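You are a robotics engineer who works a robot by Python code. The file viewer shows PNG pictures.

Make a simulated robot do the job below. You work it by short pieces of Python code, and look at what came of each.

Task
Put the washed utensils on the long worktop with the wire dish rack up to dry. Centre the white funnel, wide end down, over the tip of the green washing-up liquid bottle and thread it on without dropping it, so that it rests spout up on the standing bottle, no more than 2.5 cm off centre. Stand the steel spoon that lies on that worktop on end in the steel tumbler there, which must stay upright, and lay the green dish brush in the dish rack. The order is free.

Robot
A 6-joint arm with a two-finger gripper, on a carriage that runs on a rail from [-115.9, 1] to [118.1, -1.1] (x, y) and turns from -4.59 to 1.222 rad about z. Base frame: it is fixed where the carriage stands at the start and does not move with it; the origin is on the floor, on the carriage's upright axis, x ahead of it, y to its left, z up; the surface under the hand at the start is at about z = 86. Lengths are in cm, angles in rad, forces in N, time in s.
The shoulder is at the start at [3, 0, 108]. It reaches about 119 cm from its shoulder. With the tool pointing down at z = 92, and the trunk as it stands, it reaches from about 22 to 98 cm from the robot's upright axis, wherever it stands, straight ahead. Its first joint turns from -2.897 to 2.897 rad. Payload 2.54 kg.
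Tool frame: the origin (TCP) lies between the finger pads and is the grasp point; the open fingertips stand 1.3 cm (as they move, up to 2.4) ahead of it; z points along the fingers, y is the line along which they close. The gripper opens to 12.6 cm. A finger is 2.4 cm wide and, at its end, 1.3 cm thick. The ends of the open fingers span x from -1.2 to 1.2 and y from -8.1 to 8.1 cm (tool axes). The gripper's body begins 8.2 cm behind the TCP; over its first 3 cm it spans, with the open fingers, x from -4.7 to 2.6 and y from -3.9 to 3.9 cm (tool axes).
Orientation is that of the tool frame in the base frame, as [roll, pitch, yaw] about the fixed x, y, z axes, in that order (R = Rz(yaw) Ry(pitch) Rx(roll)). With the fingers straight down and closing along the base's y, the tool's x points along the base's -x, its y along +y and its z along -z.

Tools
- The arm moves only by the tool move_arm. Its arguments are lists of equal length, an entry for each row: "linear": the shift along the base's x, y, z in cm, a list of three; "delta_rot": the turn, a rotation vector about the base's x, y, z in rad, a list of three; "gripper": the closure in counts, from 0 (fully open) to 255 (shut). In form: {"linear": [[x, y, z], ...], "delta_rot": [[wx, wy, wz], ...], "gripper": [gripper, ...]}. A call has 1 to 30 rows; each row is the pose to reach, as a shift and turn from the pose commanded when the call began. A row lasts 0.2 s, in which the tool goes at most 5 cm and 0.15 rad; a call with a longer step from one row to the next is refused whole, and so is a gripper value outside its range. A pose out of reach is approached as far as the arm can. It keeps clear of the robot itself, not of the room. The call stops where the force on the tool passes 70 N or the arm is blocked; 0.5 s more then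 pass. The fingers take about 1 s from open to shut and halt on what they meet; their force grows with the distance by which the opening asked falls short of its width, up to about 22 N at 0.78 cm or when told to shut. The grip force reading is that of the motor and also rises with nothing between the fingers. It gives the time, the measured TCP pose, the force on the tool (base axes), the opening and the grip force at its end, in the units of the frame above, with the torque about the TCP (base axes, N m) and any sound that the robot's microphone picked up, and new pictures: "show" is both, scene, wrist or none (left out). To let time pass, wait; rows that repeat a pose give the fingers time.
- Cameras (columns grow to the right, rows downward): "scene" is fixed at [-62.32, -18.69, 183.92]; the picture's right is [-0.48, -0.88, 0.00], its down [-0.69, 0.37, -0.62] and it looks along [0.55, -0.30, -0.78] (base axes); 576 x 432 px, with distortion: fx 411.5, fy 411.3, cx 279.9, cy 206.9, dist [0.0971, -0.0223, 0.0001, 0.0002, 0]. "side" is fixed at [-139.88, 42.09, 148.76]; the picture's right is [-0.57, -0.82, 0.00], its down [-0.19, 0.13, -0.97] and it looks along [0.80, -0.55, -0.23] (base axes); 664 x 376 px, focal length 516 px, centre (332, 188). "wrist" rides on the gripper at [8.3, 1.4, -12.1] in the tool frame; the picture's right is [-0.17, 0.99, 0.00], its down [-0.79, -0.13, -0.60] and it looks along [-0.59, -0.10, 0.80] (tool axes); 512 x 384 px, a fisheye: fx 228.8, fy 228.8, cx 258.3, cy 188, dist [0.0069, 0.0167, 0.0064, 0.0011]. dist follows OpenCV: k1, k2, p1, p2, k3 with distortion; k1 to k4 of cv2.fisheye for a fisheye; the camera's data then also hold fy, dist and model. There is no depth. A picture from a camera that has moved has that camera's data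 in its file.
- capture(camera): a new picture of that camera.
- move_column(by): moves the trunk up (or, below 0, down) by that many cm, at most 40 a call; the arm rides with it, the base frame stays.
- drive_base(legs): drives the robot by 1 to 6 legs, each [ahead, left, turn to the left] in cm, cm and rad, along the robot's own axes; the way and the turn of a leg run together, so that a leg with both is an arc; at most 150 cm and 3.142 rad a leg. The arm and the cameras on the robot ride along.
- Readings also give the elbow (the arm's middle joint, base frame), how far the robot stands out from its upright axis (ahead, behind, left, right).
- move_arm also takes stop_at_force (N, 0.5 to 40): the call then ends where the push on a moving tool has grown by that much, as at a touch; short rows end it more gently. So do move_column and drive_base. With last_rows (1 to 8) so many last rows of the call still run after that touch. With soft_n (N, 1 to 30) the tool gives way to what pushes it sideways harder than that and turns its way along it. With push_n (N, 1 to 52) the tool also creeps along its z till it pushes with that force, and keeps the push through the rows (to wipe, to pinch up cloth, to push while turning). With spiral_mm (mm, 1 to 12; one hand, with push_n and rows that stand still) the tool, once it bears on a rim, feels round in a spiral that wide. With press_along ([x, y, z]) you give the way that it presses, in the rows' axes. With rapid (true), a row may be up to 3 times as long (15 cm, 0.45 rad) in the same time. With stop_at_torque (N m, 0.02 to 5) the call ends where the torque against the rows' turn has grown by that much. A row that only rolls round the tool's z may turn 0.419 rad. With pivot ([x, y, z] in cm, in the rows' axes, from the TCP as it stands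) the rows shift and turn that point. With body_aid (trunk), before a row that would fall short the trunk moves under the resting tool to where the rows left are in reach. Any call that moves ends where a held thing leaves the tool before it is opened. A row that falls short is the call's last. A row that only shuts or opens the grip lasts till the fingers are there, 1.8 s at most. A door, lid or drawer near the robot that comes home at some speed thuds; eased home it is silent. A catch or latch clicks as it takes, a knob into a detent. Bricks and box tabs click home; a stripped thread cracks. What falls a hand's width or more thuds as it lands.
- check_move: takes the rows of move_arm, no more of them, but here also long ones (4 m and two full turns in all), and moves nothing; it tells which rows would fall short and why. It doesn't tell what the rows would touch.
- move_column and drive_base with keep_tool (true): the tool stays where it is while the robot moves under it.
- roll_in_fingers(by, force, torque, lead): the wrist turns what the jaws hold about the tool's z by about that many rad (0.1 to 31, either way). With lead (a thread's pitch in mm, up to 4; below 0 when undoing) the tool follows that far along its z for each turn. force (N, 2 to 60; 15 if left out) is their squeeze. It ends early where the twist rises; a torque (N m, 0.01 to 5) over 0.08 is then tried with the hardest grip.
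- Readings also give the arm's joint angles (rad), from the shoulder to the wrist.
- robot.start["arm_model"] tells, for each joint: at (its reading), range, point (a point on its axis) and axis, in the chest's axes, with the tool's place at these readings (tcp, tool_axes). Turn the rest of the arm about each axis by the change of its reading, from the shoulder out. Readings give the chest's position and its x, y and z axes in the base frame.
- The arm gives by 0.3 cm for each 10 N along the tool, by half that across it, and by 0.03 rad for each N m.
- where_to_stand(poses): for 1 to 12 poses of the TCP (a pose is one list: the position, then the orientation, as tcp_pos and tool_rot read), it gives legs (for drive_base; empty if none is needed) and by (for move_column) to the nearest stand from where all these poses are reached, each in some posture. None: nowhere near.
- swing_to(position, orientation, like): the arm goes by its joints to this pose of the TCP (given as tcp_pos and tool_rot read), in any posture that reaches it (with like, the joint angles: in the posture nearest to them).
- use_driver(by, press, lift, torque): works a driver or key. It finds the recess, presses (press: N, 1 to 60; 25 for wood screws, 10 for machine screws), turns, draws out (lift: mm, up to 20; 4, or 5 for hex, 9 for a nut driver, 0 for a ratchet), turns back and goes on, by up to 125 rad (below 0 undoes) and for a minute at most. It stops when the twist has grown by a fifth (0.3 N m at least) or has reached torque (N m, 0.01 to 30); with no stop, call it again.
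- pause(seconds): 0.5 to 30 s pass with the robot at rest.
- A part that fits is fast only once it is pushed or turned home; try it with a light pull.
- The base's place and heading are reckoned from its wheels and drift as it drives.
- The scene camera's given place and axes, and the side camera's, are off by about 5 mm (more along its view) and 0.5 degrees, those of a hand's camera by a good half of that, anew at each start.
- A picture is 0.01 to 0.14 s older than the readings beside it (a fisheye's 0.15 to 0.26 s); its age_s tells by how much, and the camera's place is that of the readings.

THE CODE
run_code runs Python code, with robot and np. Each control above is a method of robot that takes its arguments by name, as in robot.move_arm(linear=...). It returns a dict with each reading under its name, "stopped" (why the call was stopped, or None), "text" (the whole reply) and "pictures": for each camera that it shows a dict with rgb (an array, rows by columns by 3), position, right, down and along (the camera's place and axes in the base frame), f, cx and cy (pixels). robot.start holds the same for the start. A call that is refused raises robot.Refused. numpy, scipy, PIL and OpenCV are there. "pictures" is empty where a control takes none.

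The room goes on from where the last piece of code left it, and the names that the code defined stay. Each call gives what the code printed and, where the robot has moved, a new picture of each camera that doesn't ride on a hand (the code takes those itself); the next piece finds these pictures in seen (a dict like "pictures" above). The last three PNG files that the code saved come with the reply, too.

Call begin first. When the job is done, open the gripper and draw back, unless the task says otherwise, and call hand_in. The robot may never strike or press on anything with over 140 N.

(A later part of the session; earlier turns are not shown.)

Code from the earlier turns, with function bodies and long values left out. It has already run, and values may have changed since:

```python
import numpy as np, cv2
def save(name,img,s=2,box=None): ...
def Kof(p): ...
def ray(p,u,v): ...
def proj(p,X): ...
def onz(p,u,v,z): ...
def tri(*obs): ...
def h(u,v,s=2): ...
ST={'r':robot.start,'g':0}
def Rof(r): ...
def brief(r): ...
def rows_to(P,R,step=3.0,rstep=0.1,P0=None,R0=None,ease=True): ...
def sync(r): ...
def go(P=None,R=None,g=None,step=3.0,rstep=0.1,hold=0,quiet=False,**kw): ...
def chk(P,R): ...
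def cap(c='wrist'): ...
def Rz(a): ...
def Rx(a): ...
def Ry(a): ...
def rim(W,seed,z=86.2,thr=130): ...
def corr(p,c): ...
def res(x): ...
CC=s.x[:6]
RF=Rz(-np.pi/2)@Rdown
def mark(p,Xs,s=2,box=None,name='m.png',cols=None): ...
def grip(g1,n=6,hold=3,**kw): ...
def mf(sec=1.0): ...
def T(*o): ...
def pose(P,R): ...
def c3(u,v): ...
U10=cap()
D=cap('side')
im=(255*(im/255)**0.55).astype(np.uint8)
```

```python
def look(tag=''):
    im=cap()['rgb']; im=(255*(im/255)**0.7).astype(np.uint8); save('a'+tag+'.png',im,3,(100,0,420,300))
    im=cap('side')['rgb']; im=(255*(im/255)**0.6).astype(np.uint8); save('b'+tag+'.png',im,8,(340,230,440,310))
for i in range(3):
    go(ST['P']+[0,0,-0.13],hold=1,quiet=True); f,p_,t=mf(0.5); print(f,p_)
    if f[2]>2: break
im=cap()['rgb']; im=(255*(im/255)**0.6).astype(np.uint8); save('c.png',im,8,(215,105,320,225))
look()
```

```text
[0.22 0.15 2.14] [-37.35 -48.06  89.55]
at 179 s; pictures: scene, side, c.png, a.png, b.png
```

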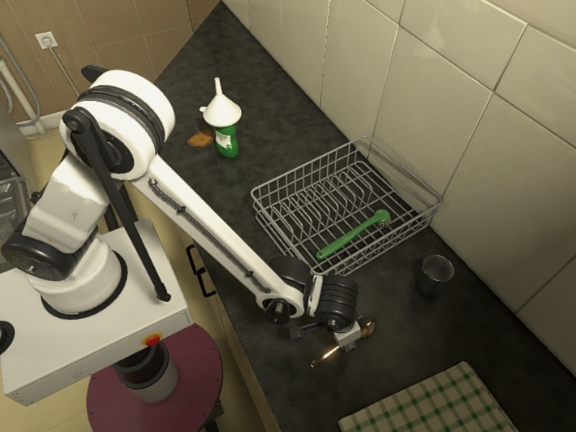

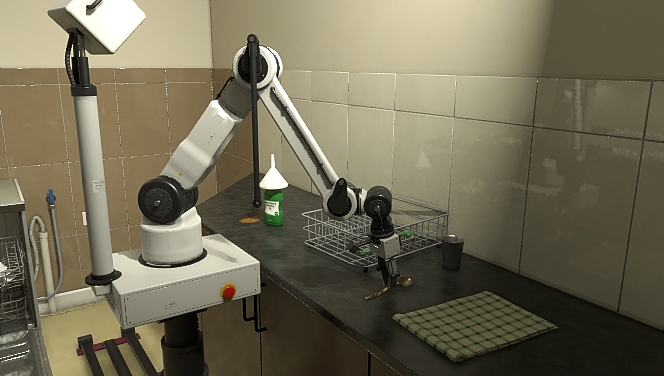

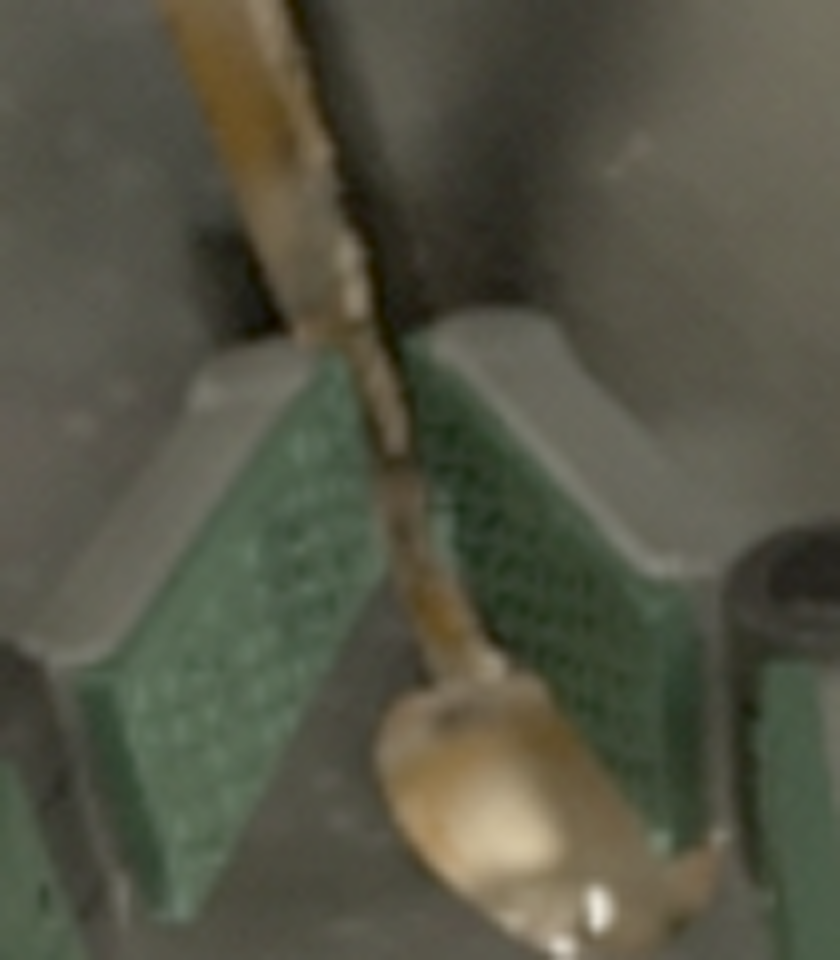

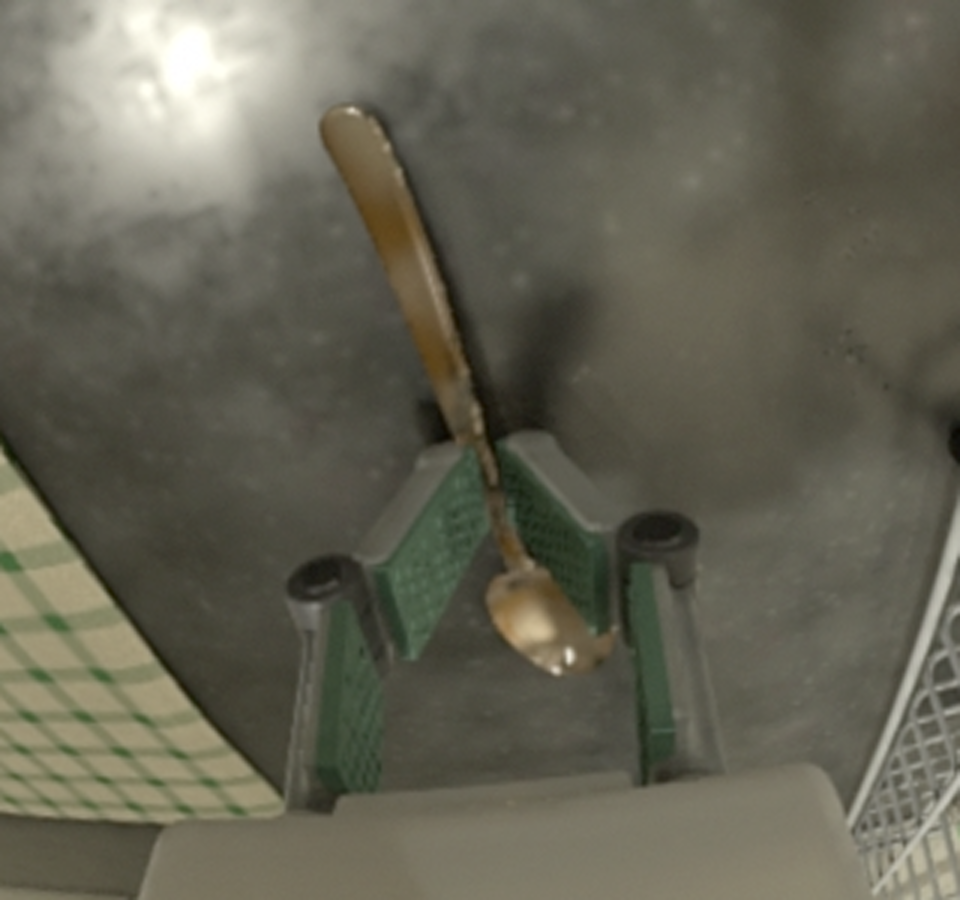

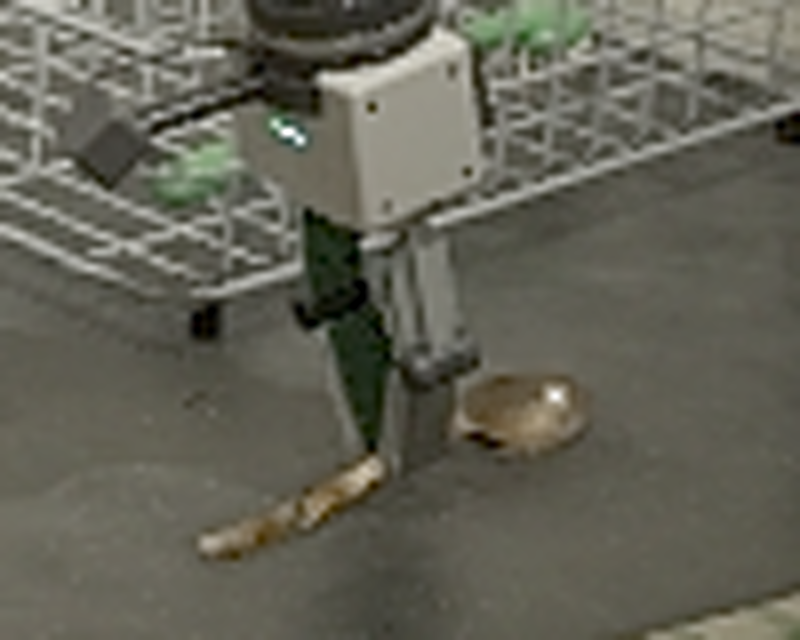

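```python
go(ST['P']+[0,0,0.05],hold=1,quiet=True)
grip(255,n=1,hold=3)
print(mf(0.8)); brief(ST['r'])
im=cap()['rgb']; im=(255*(im/255)**0.6).astype(np.uint8); save('c.png',im,8,(215,105,320,225))
look()
```

```text
{'t': 181.3, 'tcp_pos': [-37.34, -48.04, 89.59], 'tool_rot': [-3.139, 0.189, 1.498], 'force': [-0.4, 0.0, 1.6], 'ft_torque': [0.01, -0.03, 0.04], 'gripper_width': 0.0, 'grasp_force': 16.2, 'joint angles': [2.313, 0.646, 0.0, 2.574, 0.117, 1.422, -0.679], 'stopped': None}
  > mean force: [0.28, 0.32, 1.21]
(array([0.3 , 0.61, 1.01]), array([-37.34, -48.05,  89.59]), array([0.03, 0.01, 0.  ]))
{'t': 182.1, 'tcp_pos': [-37.34, -48.05, 89.59], 'tool_rot': [-3.139, 0.189, 1.498], 'force': [0.7, 0.0, 0.4], 'ft_torque': [0.03, 0.01, 0.0], 'gripper_width': 0.0, 'grasp_force': 15.2, 'joint angles': [2.313, 0.646, 0.0, 2.574, 0.117, 1.422, -0.679], 'stopped': None}
  > mean force: [0.3, 0.61, 1.01]
at 182 s; pictures: scene, side, c.png, a.png, b.png
```

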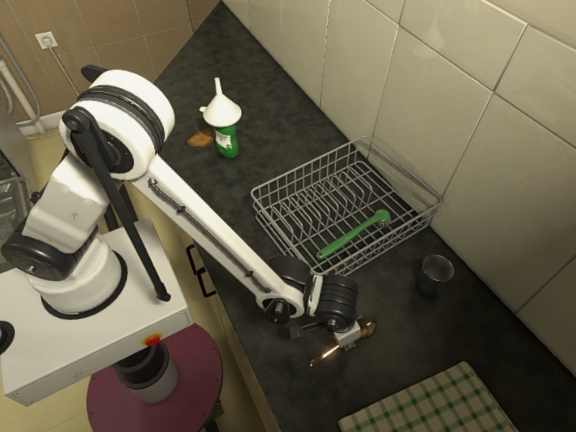

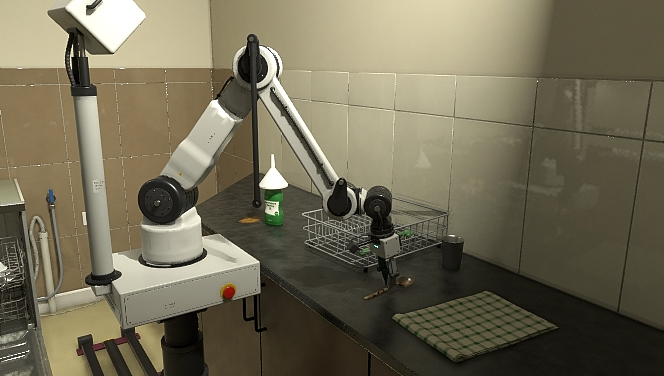

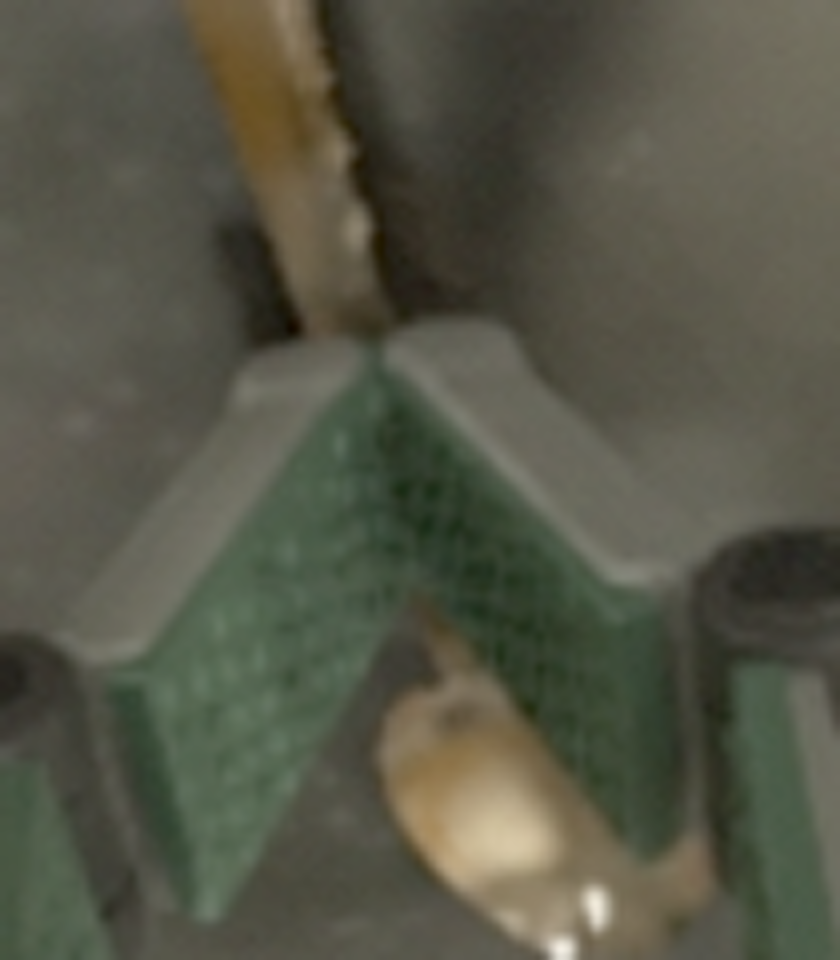

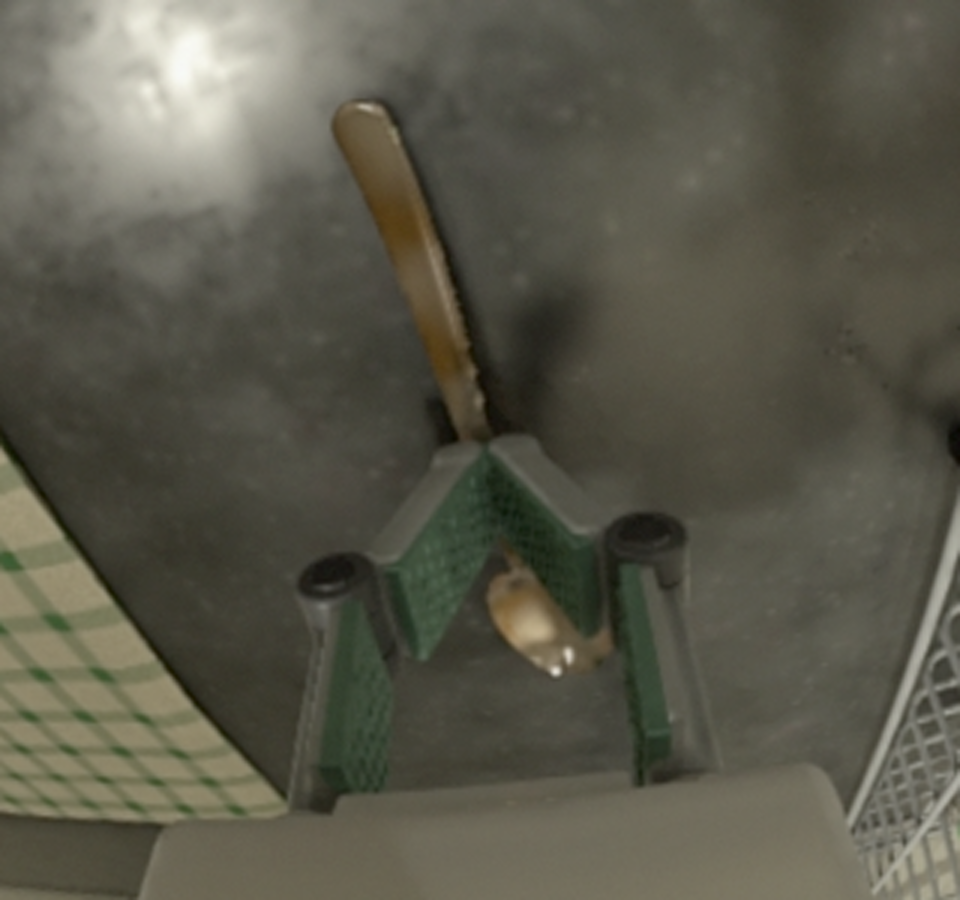

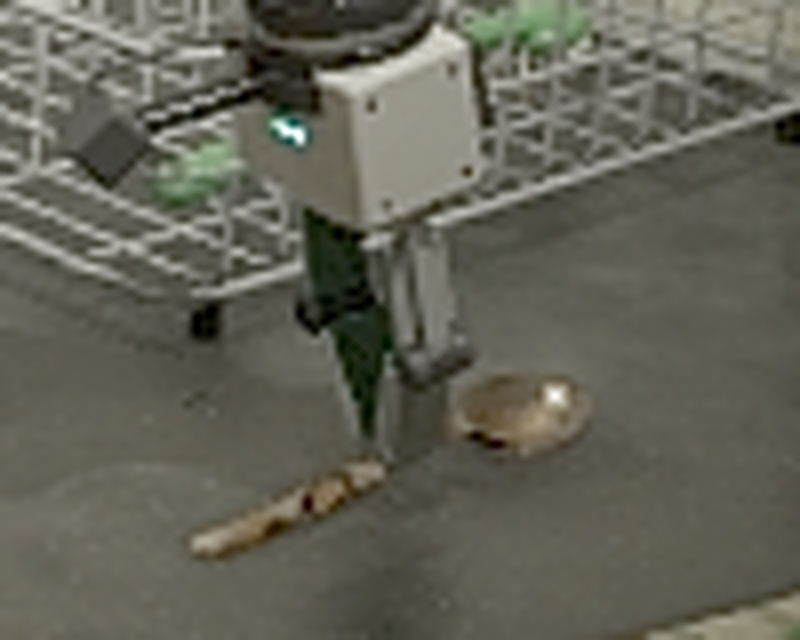

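```python
go(ST['P']+[0,0,1.0],hold=1,step=0.5,quiet=True)
go(ST['P']+[0,0,2.0],g=205,hold=3,step=1)
robot.pause(seconds=2)
U11=cap()
look()
```

```text
{'t': 184.1, 'tcp_pos': [-37.33, -47.9, 92.5], 'tool_rot': [-3.139, 0.189, 1.498], 'force': [-0.4, -0.4, 0.8], 'ft_torque': [-0.02, 0.01, 0.04], 'gripper_width': 2.37, 'grasp_force': 0.1, 'joint angles': [2.313, 0.588, 0.0, 2.513, 0.117, 1.422, -0.679], 'stopped': None}
  > mean force: [0.52, -0.24, 0.38]
at 186 s; pictures: scene, side, a.png, b.png
```

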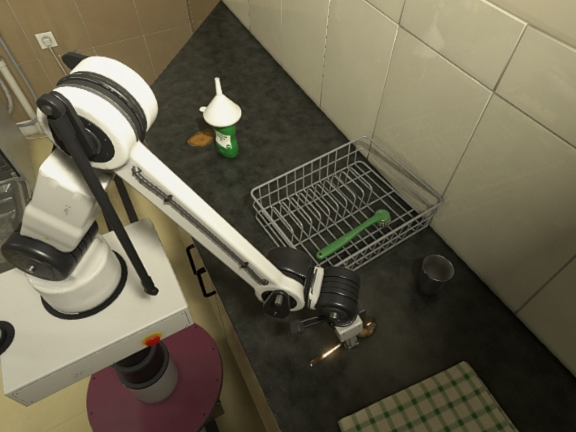

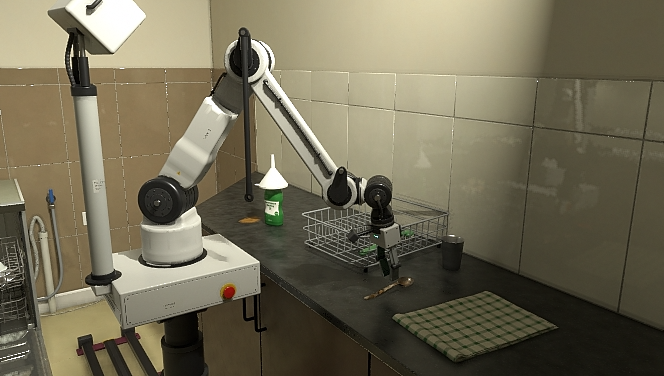

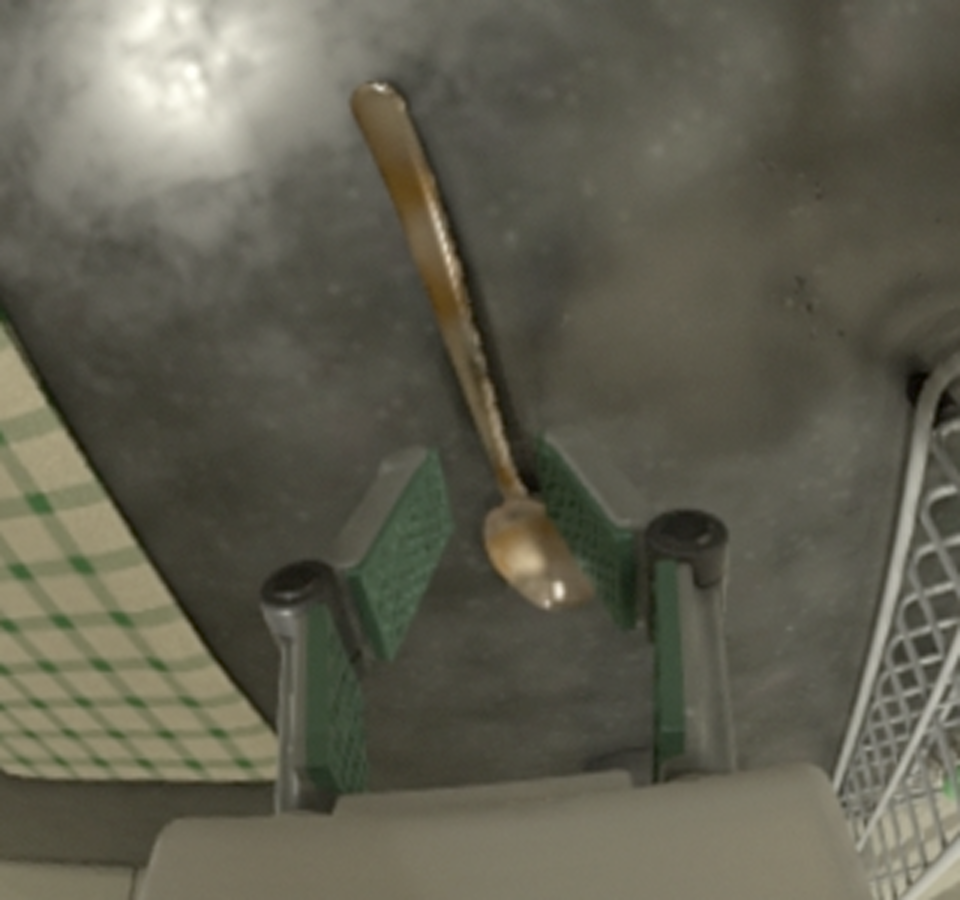

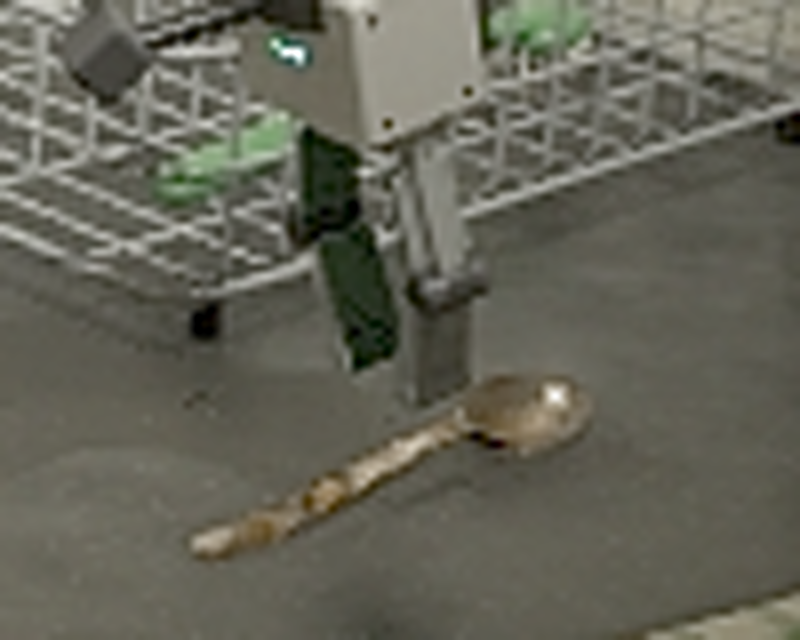

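```python
U=corr(U11,CC)
L=np.array([onz(U,*c3(*q),z) for q,z in [((375,84),85.85),((405,170),85.85),((436,255),86.05),((462,335),86.35),((487,415),86.75),((517,497),87.2),((550,608),87.0)]])
print(L)
kx=np.polyfit(L[1:5,1],L[1:5,0],1); print(kx)
yc=L[0,1]-6.3; xc=np.polyval(kx,yc)
al=0.10
RG=Rz(-kx[0])@Rx(-al)@RF
PG=np.array([xc,yc,86.1])-2.4*RG[:,2]; print(PG)
go(PG+[0,0,3],RG,g=208,hold=2,step=1)
go(PG+[0,0,0.9],RG,hold=2,step=1,stop_at_force=3)
if not ST['r']['stopped']: go(ST['P']+[0,0,-1.5],RG,hold=2,step=0.1,stop_at_force=2)
print(mf(0.6))
look()
```

```text
[[-37.66 -38.81  85.85]
 [-37.6  -41.09  85.85]
 [-37.46 -43.44  86.05]
 [-37.37 -45.76  86.35]
 [-37.28 -48.25  86.75]
 [-37.02 -51.17  87.2 ]
 [-36.92 -57.1   87.  ]]
[ -0.04 -39.4 ]
[-37.42 -44.87  88.49]
{'t': 187.4, 'tcp_pos': [-37.36, -44.82, 91.5], 'tool_rot': [3.14, 0.101, 1.615], 'force': [0.4, -0.3, -0.4], 'ft_torque': [-0.03, 0.0, -0.01], 'gripper_width': 2.1, 'grasp_force': 0.0, 'joint angles': [2.332, 0.595, 0.0, 2.531, 0.072, 1.503, -0.806], 'stopped': None}
  > mean force: [-0.23, 0.25, 0.19]
{'t': 188.8, 'tcp_pos': [-37.43, -44.92, 89.22], 'tool_rot': [3.141, 0.099, 1.615], 'force': [-0.2, -0.6, 0.2], 'ft_torque': [-0.01, -0.03, 0.02], 'gripper_width': 2.1, 'grasp_force': 0.1, 'joint angles': [2.33, 0.637, 0.0, 2.576, 0.07, 1.503, -0.806], 'stopped': None}
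  > mean force: [-0.09, 0.01, -0.55]
!! stopped/err stopped in row 12: the force on the tool changed by as much as was asked; the commanded pose now lies on the row's line, as far along as the tool got 0.6364055641320325
t: 191.7
tcp_pos: [-37.37, -44.81, 88.52]
tool_rot: [3.141, 0.099, 1.615]
force: [0.1, 0.0, 0.6]
ft_torque: [0.01, 0.01, 0.02]
gripper_width: 2.1
grasp_force: 0.0
joint angles: [2.33, 0.656, 0.0, 2.595, 0.07, 1.503, -0.806]
elbow: [-16.22, -19.83, 147.3]
joints allow a turn about the tool's z of: [3.665, -2.094]
trunk travel left (down, up): [-33.8, 15.2]
robot x, y, heading: [0.33, -0.02, 0.003]
stands out: [141.2, 139.0, 26.8, 48.7]
chest position: [0.12, 0.05, 111.65]
chest axes: [[1.0, 0.0, 0.0], [0.0, 1.0, 0.0], [0.0, 0.0, 1.0]]
stopped in row 12: the force on the tool changed by as much as was asked; the commanded pose now lies on the row's line, as far along as the tool got
{'t': 191.7, 'tcp_pos': [-37.37, -44.81, 88.52], 'tool_rot': [3.141, 0.099, 1.615], 'force': [0.1, 0.0, 0.6], 'ft_torque': [0.01, 0.01, 0.02], 'gripper_width': 2.1, 'grasp_force': 0.0, 'joint angles': [2.33, 0.656, 0.0, 2.595, 0.07, 1.503, -0.806], 'stopped': "stopped in row 12: the force on the tool changed by as much as was asked; the commanded pose now lies on the row's line, as far along as the tool got"}
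  > stopped in row 12: the force on the tool changed by as much as was asked; the commanded pose now lies on the row's line, as far along as the tool got
(array([-0.26, -0.28,  0.55]), array([-37.37, -44.81,  88.52]), array([ 0.  ,  0.01, -0.03]))
at 192 s; pictures: scene, side, a.png, b.png
```

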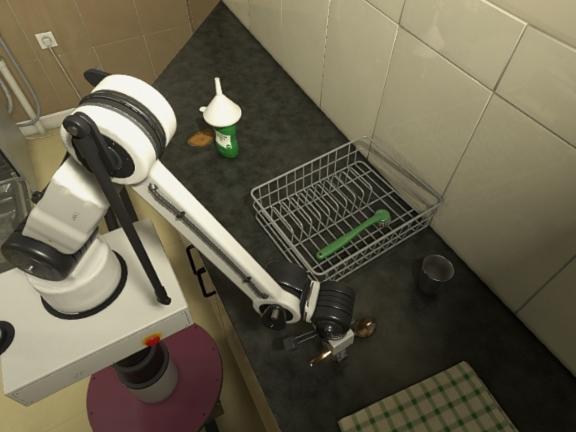

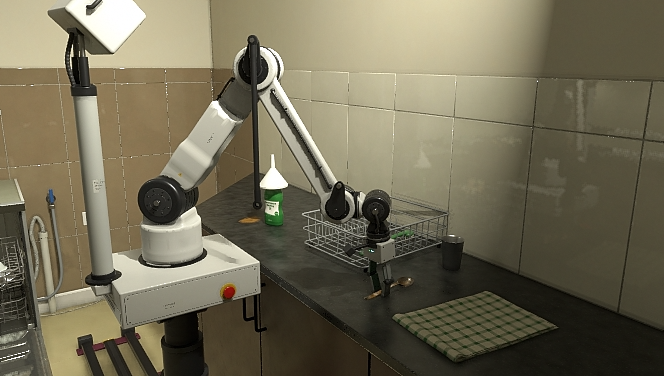

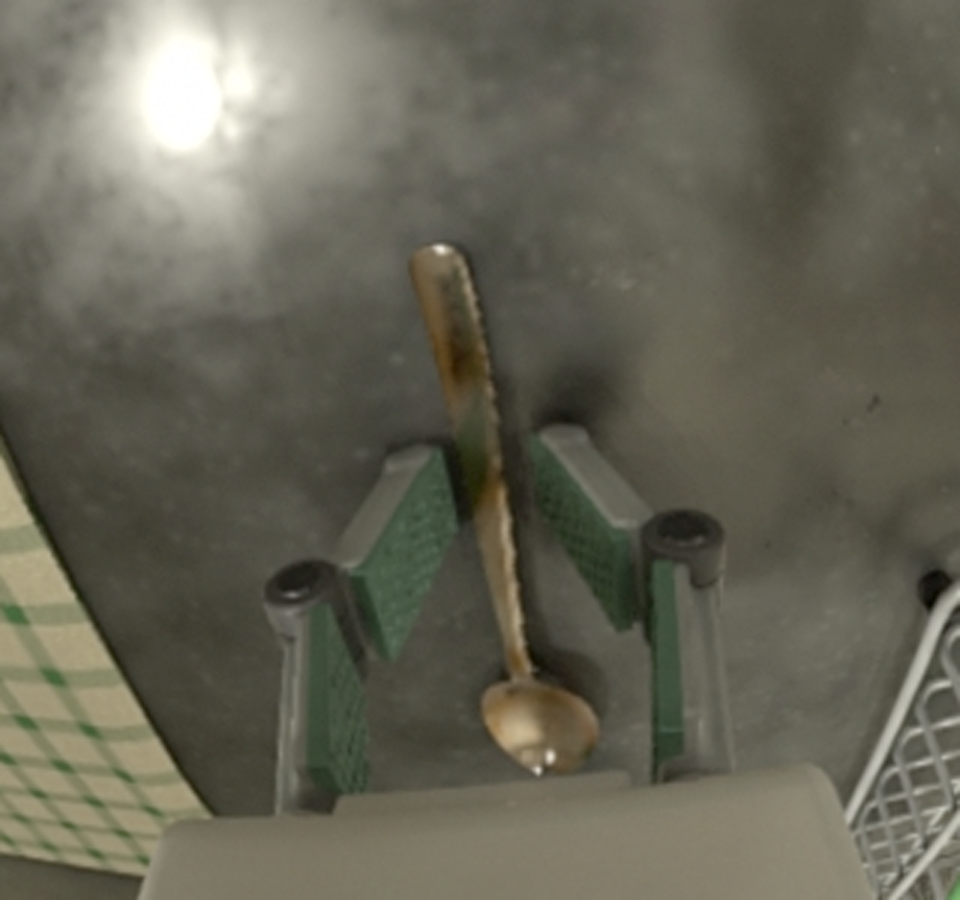

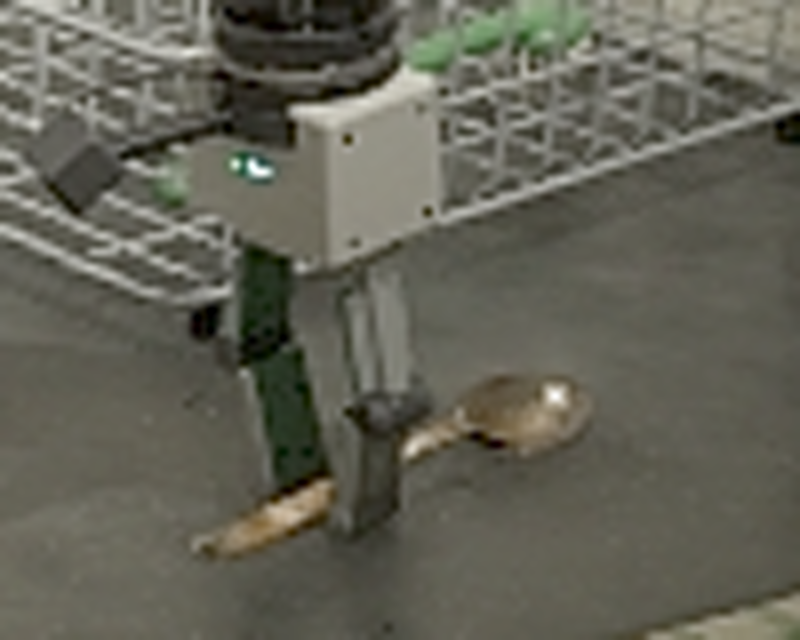

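```python
Z0=ST['P'][2]
grip(255,n=1,hold=4)
for i in range(3):
    r=robot.pause(seconds=1); print(r['gripper_width'],r['grasp_force'],r['mean force'],r['tcp_pos'])
im=cap()['rgb']; im=(255*(im/255)**0.6).astype(np.uint8); save('c.png',im,8,(215,105,320,225))
look()
```

```text
{'t': 193.9, 'tcp_pos': [-37.37, -44.81, 88.51], 'tool_rot': [3.141, 0.099, 1.615], 'force': [-0.5, 0.7, 0.0], 'ft_torque': [0.02, -0.05, 0.01], 'gripper_width': 0.02, 'grasp_force': 16.1, 'joint angles': [2.33, 0.656, 0.0, 2.595, 0.07, 1.503, -0.806], 'stopped': None}
  > mean force: [0.04, -0.07, -0.09]
0.02 16.2 [0.05, -0.13, 0.11] [-37.37, -44.81, 88.51]
0.02 15.9 [-0.03, -0.01, -0.04] [-37.37, -44.81, 88.51]
0.02 16.2 [0.16, 0.16, 0.0] [-37.37, -44.81, 88.51]
at 197 s; pictures: scene, side, c.png, a.png, b.png
```

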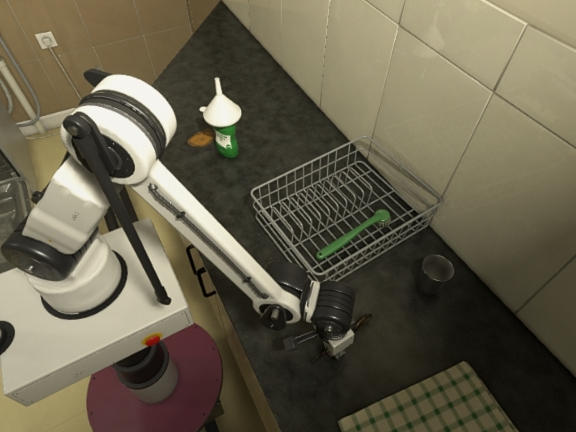

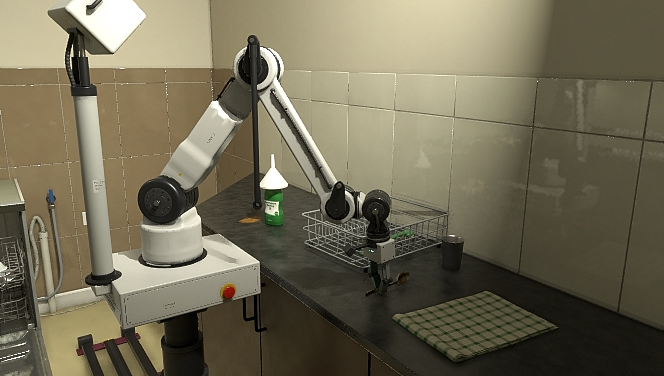

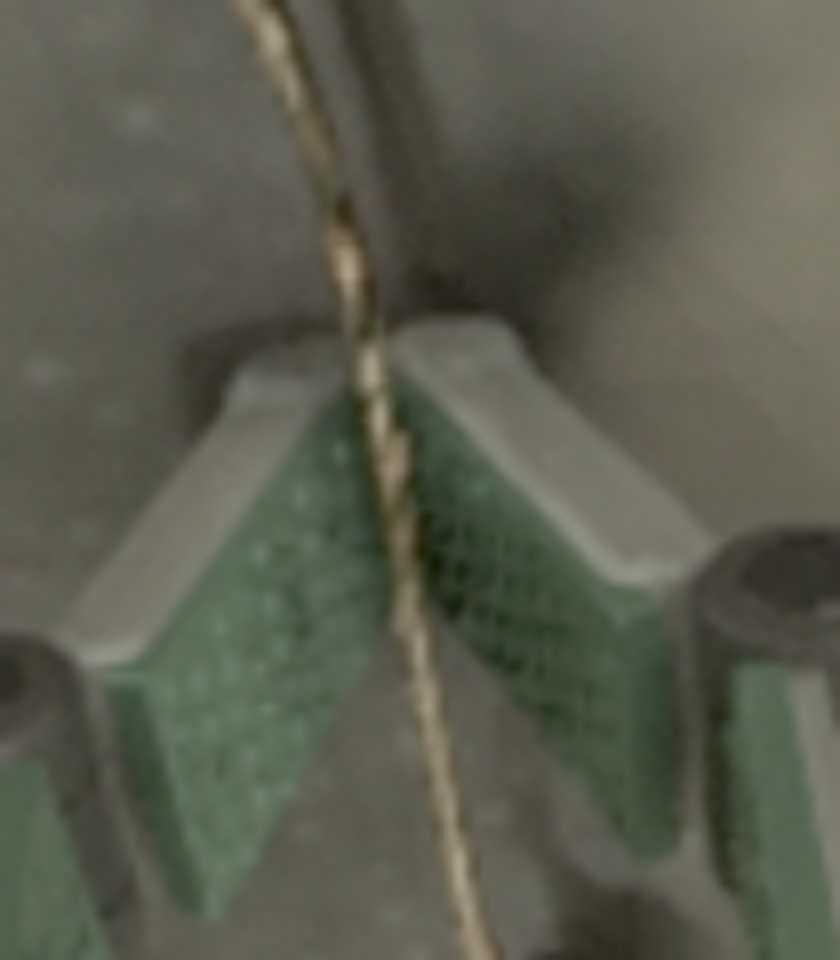

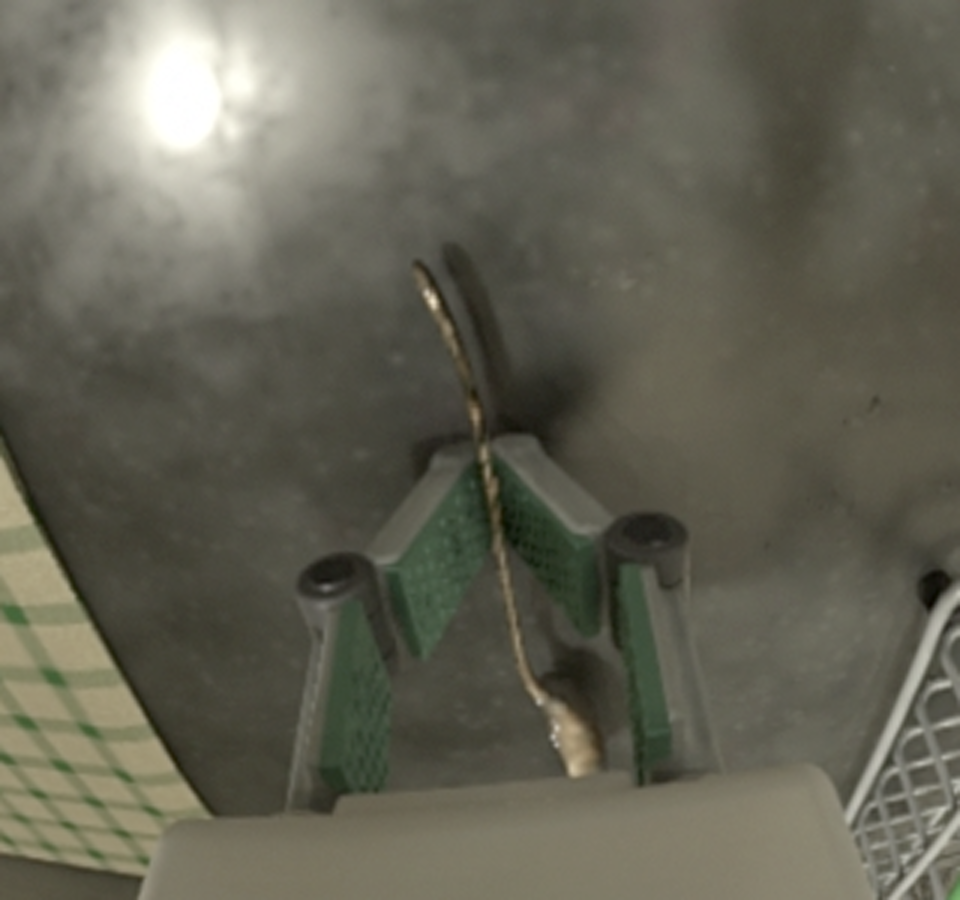

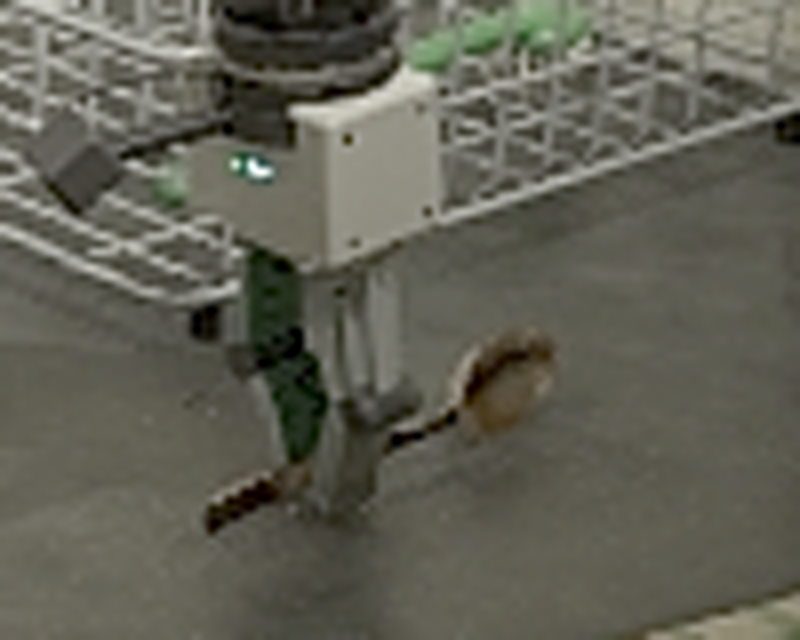

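```python
grip(244,n=1,hold=2)
im=cap()['rgb']; im=(255*(im/255)**0.7).astype(np.uint8); save('c.png',im,3,(100,0,420,300))
go(ST['P']+[0,0,0.55],hold=3,step=0.08)
print(mf(0.6))
look()
```

```text
{'t': 197.7, 'tcp_pos': [-37.37, -44.81, 88.51], 'tool_rot': [3.141, 0.099, 1.615], 'force': [0.0, -0.6, -0.4], 'ft_torque': [0.01, 0.0, 0.0], 'gripper_width': 0.29, 'grasp_force': 0.8, 'joint angles': [2.33, 0.656, 0.0, 2.595, 0.07, 1.503, -0.806], 'stopped': None}
  > mean force: [-0.09, 0.06, -0.18]
{'t': 199.9, 'tcp_pos': [-37.36, -44.86, 88.95], 'tool_rot': [3.141, 0.099, 1.615], 'force': [0.5, -0.2, -0.4], 'ft_torque': [-0.02, 0.02, -0.01], 'gripper_width': 0.23, 'grasp_force': 0.3, 'joint angles': [2.33, 0.646, 0.0, 2.585, 0.07, 1.503, -0.806], 'stopped': None}
  > mean force: [0.01, 0.0, -0.16]
(array([ 0.13, -0.26, -0.13]), array([-37.36, -44.86,  88.95]), array([ 0.  , -0.01,  0.04]))
at 201 s; pictures: scene, side, c.png, a.png, b.png
```

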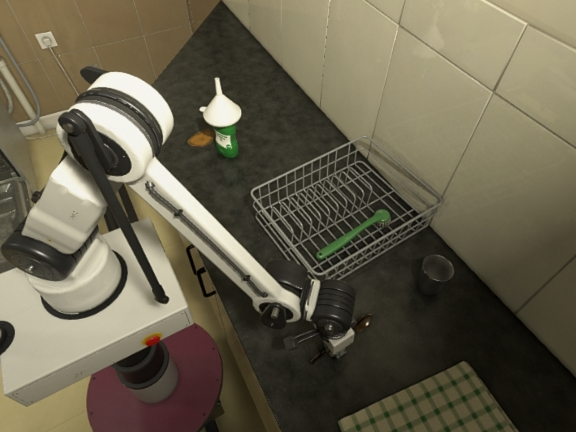

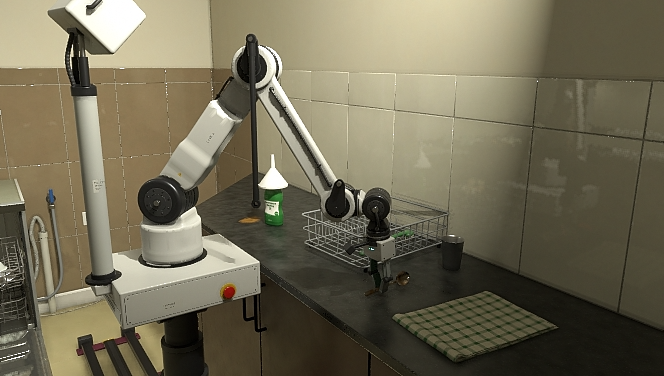

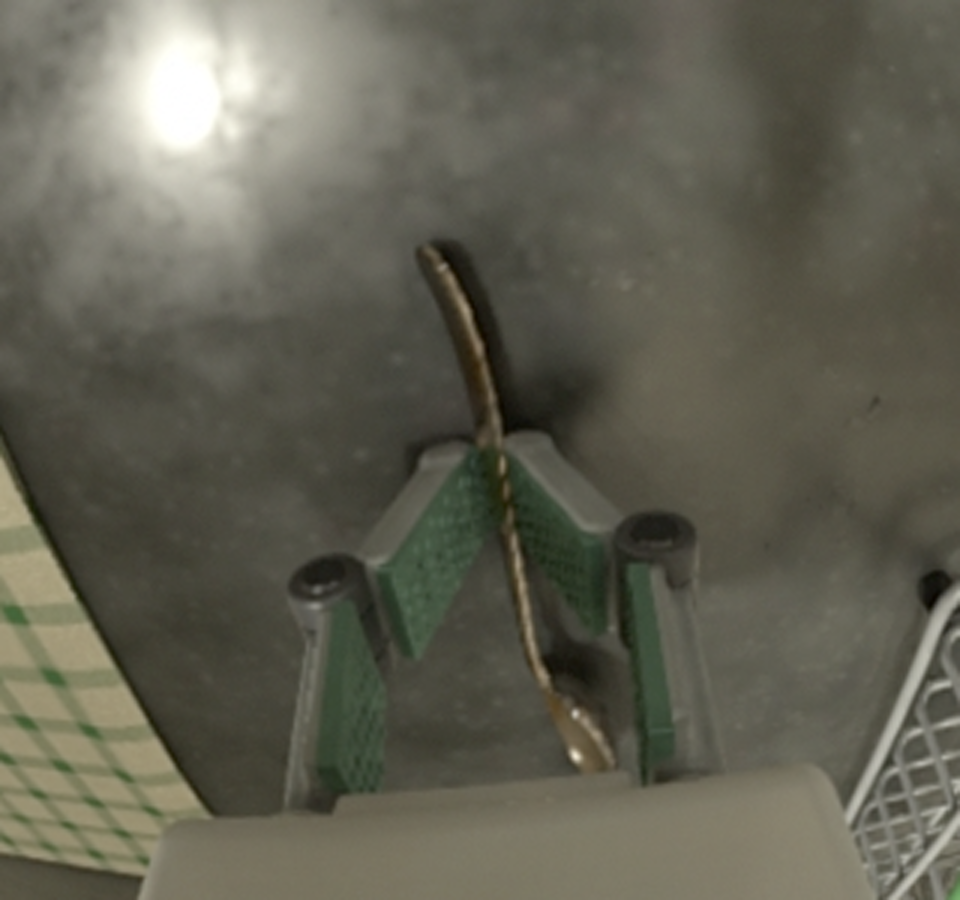

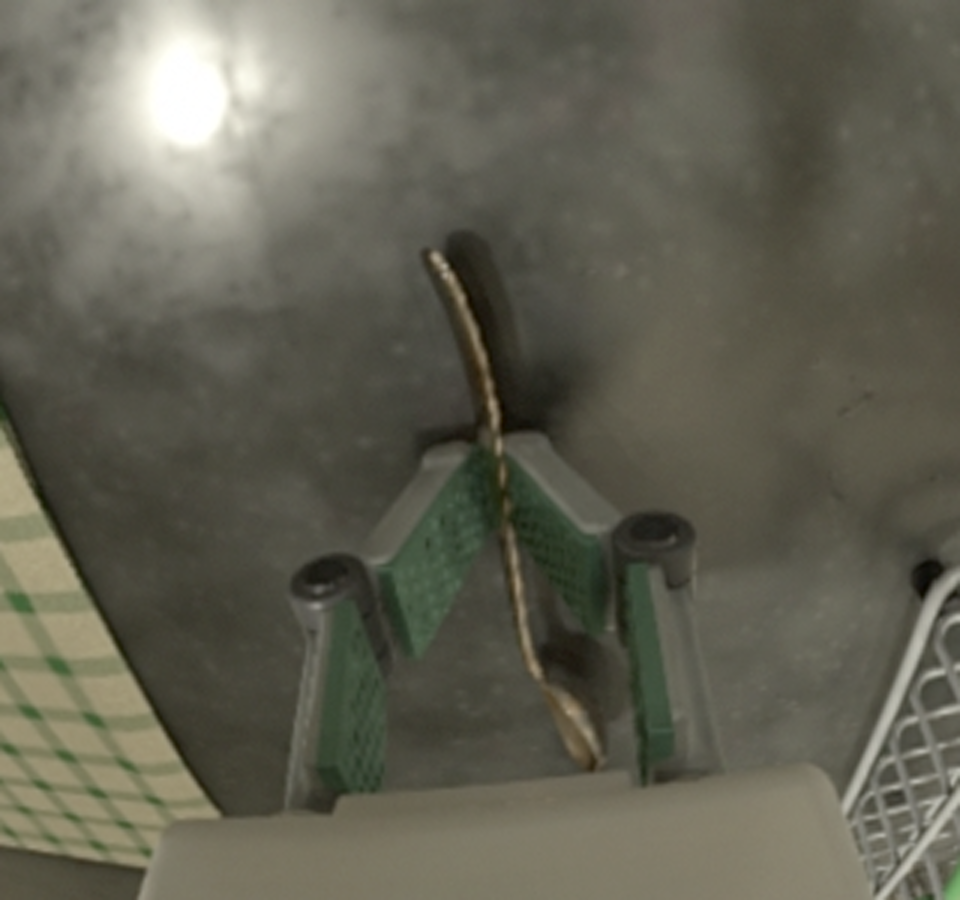

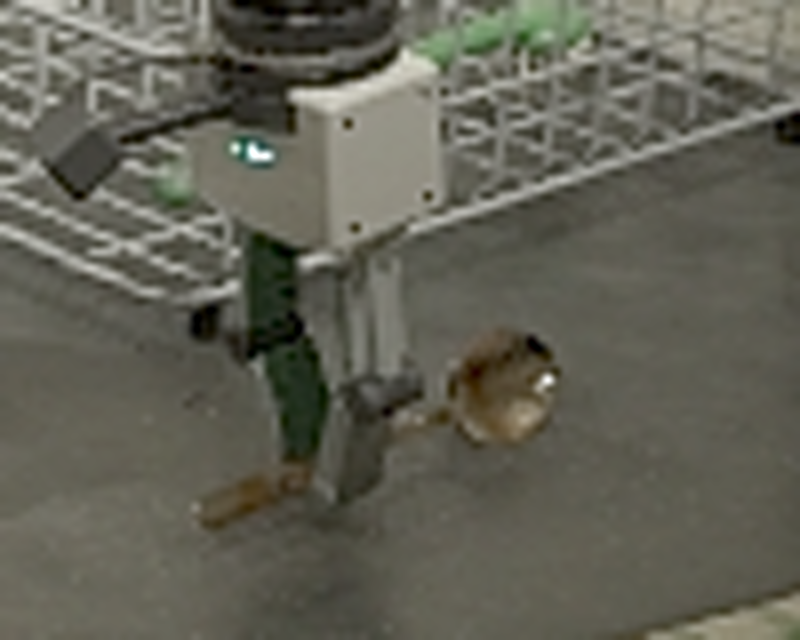

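```python
grip(255,n=1,hold=2)
im=cap()['rgb']; im=(255*(im/255)**0.7).astype(np.uint8); save('c.png',im,3,(100,0,420,300))
grip(240,n=1,hold=2)
print(mf(0.8))
look()
```

```text
{'t': 206.1, 'tcp_pos': [-37.36, -44.86, 88.95], 'tool_rot': [3.141, 0.099, 1.615], 'force': [0.3, 0.1, 0.3], 'ft_torque': [0.0, 0.02, 0.03], 'gripper_width': 0.23, 'grasp_force': 0.5, 'joint angles': [2.33, 0.646, 0.0, 2.585, 0.07, 1.503, -0.806], 'stopped': None}
  > mean force: [0.02, -0.02, 0.05]
{'t': 206.9, 'tcp_pos': [-37.36, -44.86, 88.95], 'tool_rot': [3.141, 0.099, 1.615], 'force': [0.6, -0.9, 0.5], 'ft_torque': [0.02, 0.03, 0.06], 'gripper_width': 0.68, 'grasp_force': 0.2, 'joint angles': [2.33, 0.646, 0.0, 2.585, 0.07, 1.503, -0.806], 'stopped': None}
  > mean force: [-0.15, 0.12, -0.06]
(array([ 0.  , -0.11,  0.16]), array([-37.36, -44.86,  88.95]), array([ 0.02, -0.02, -0.02]))
at 208 s; pictures: scene, side, c.png, a.png, b.png
```

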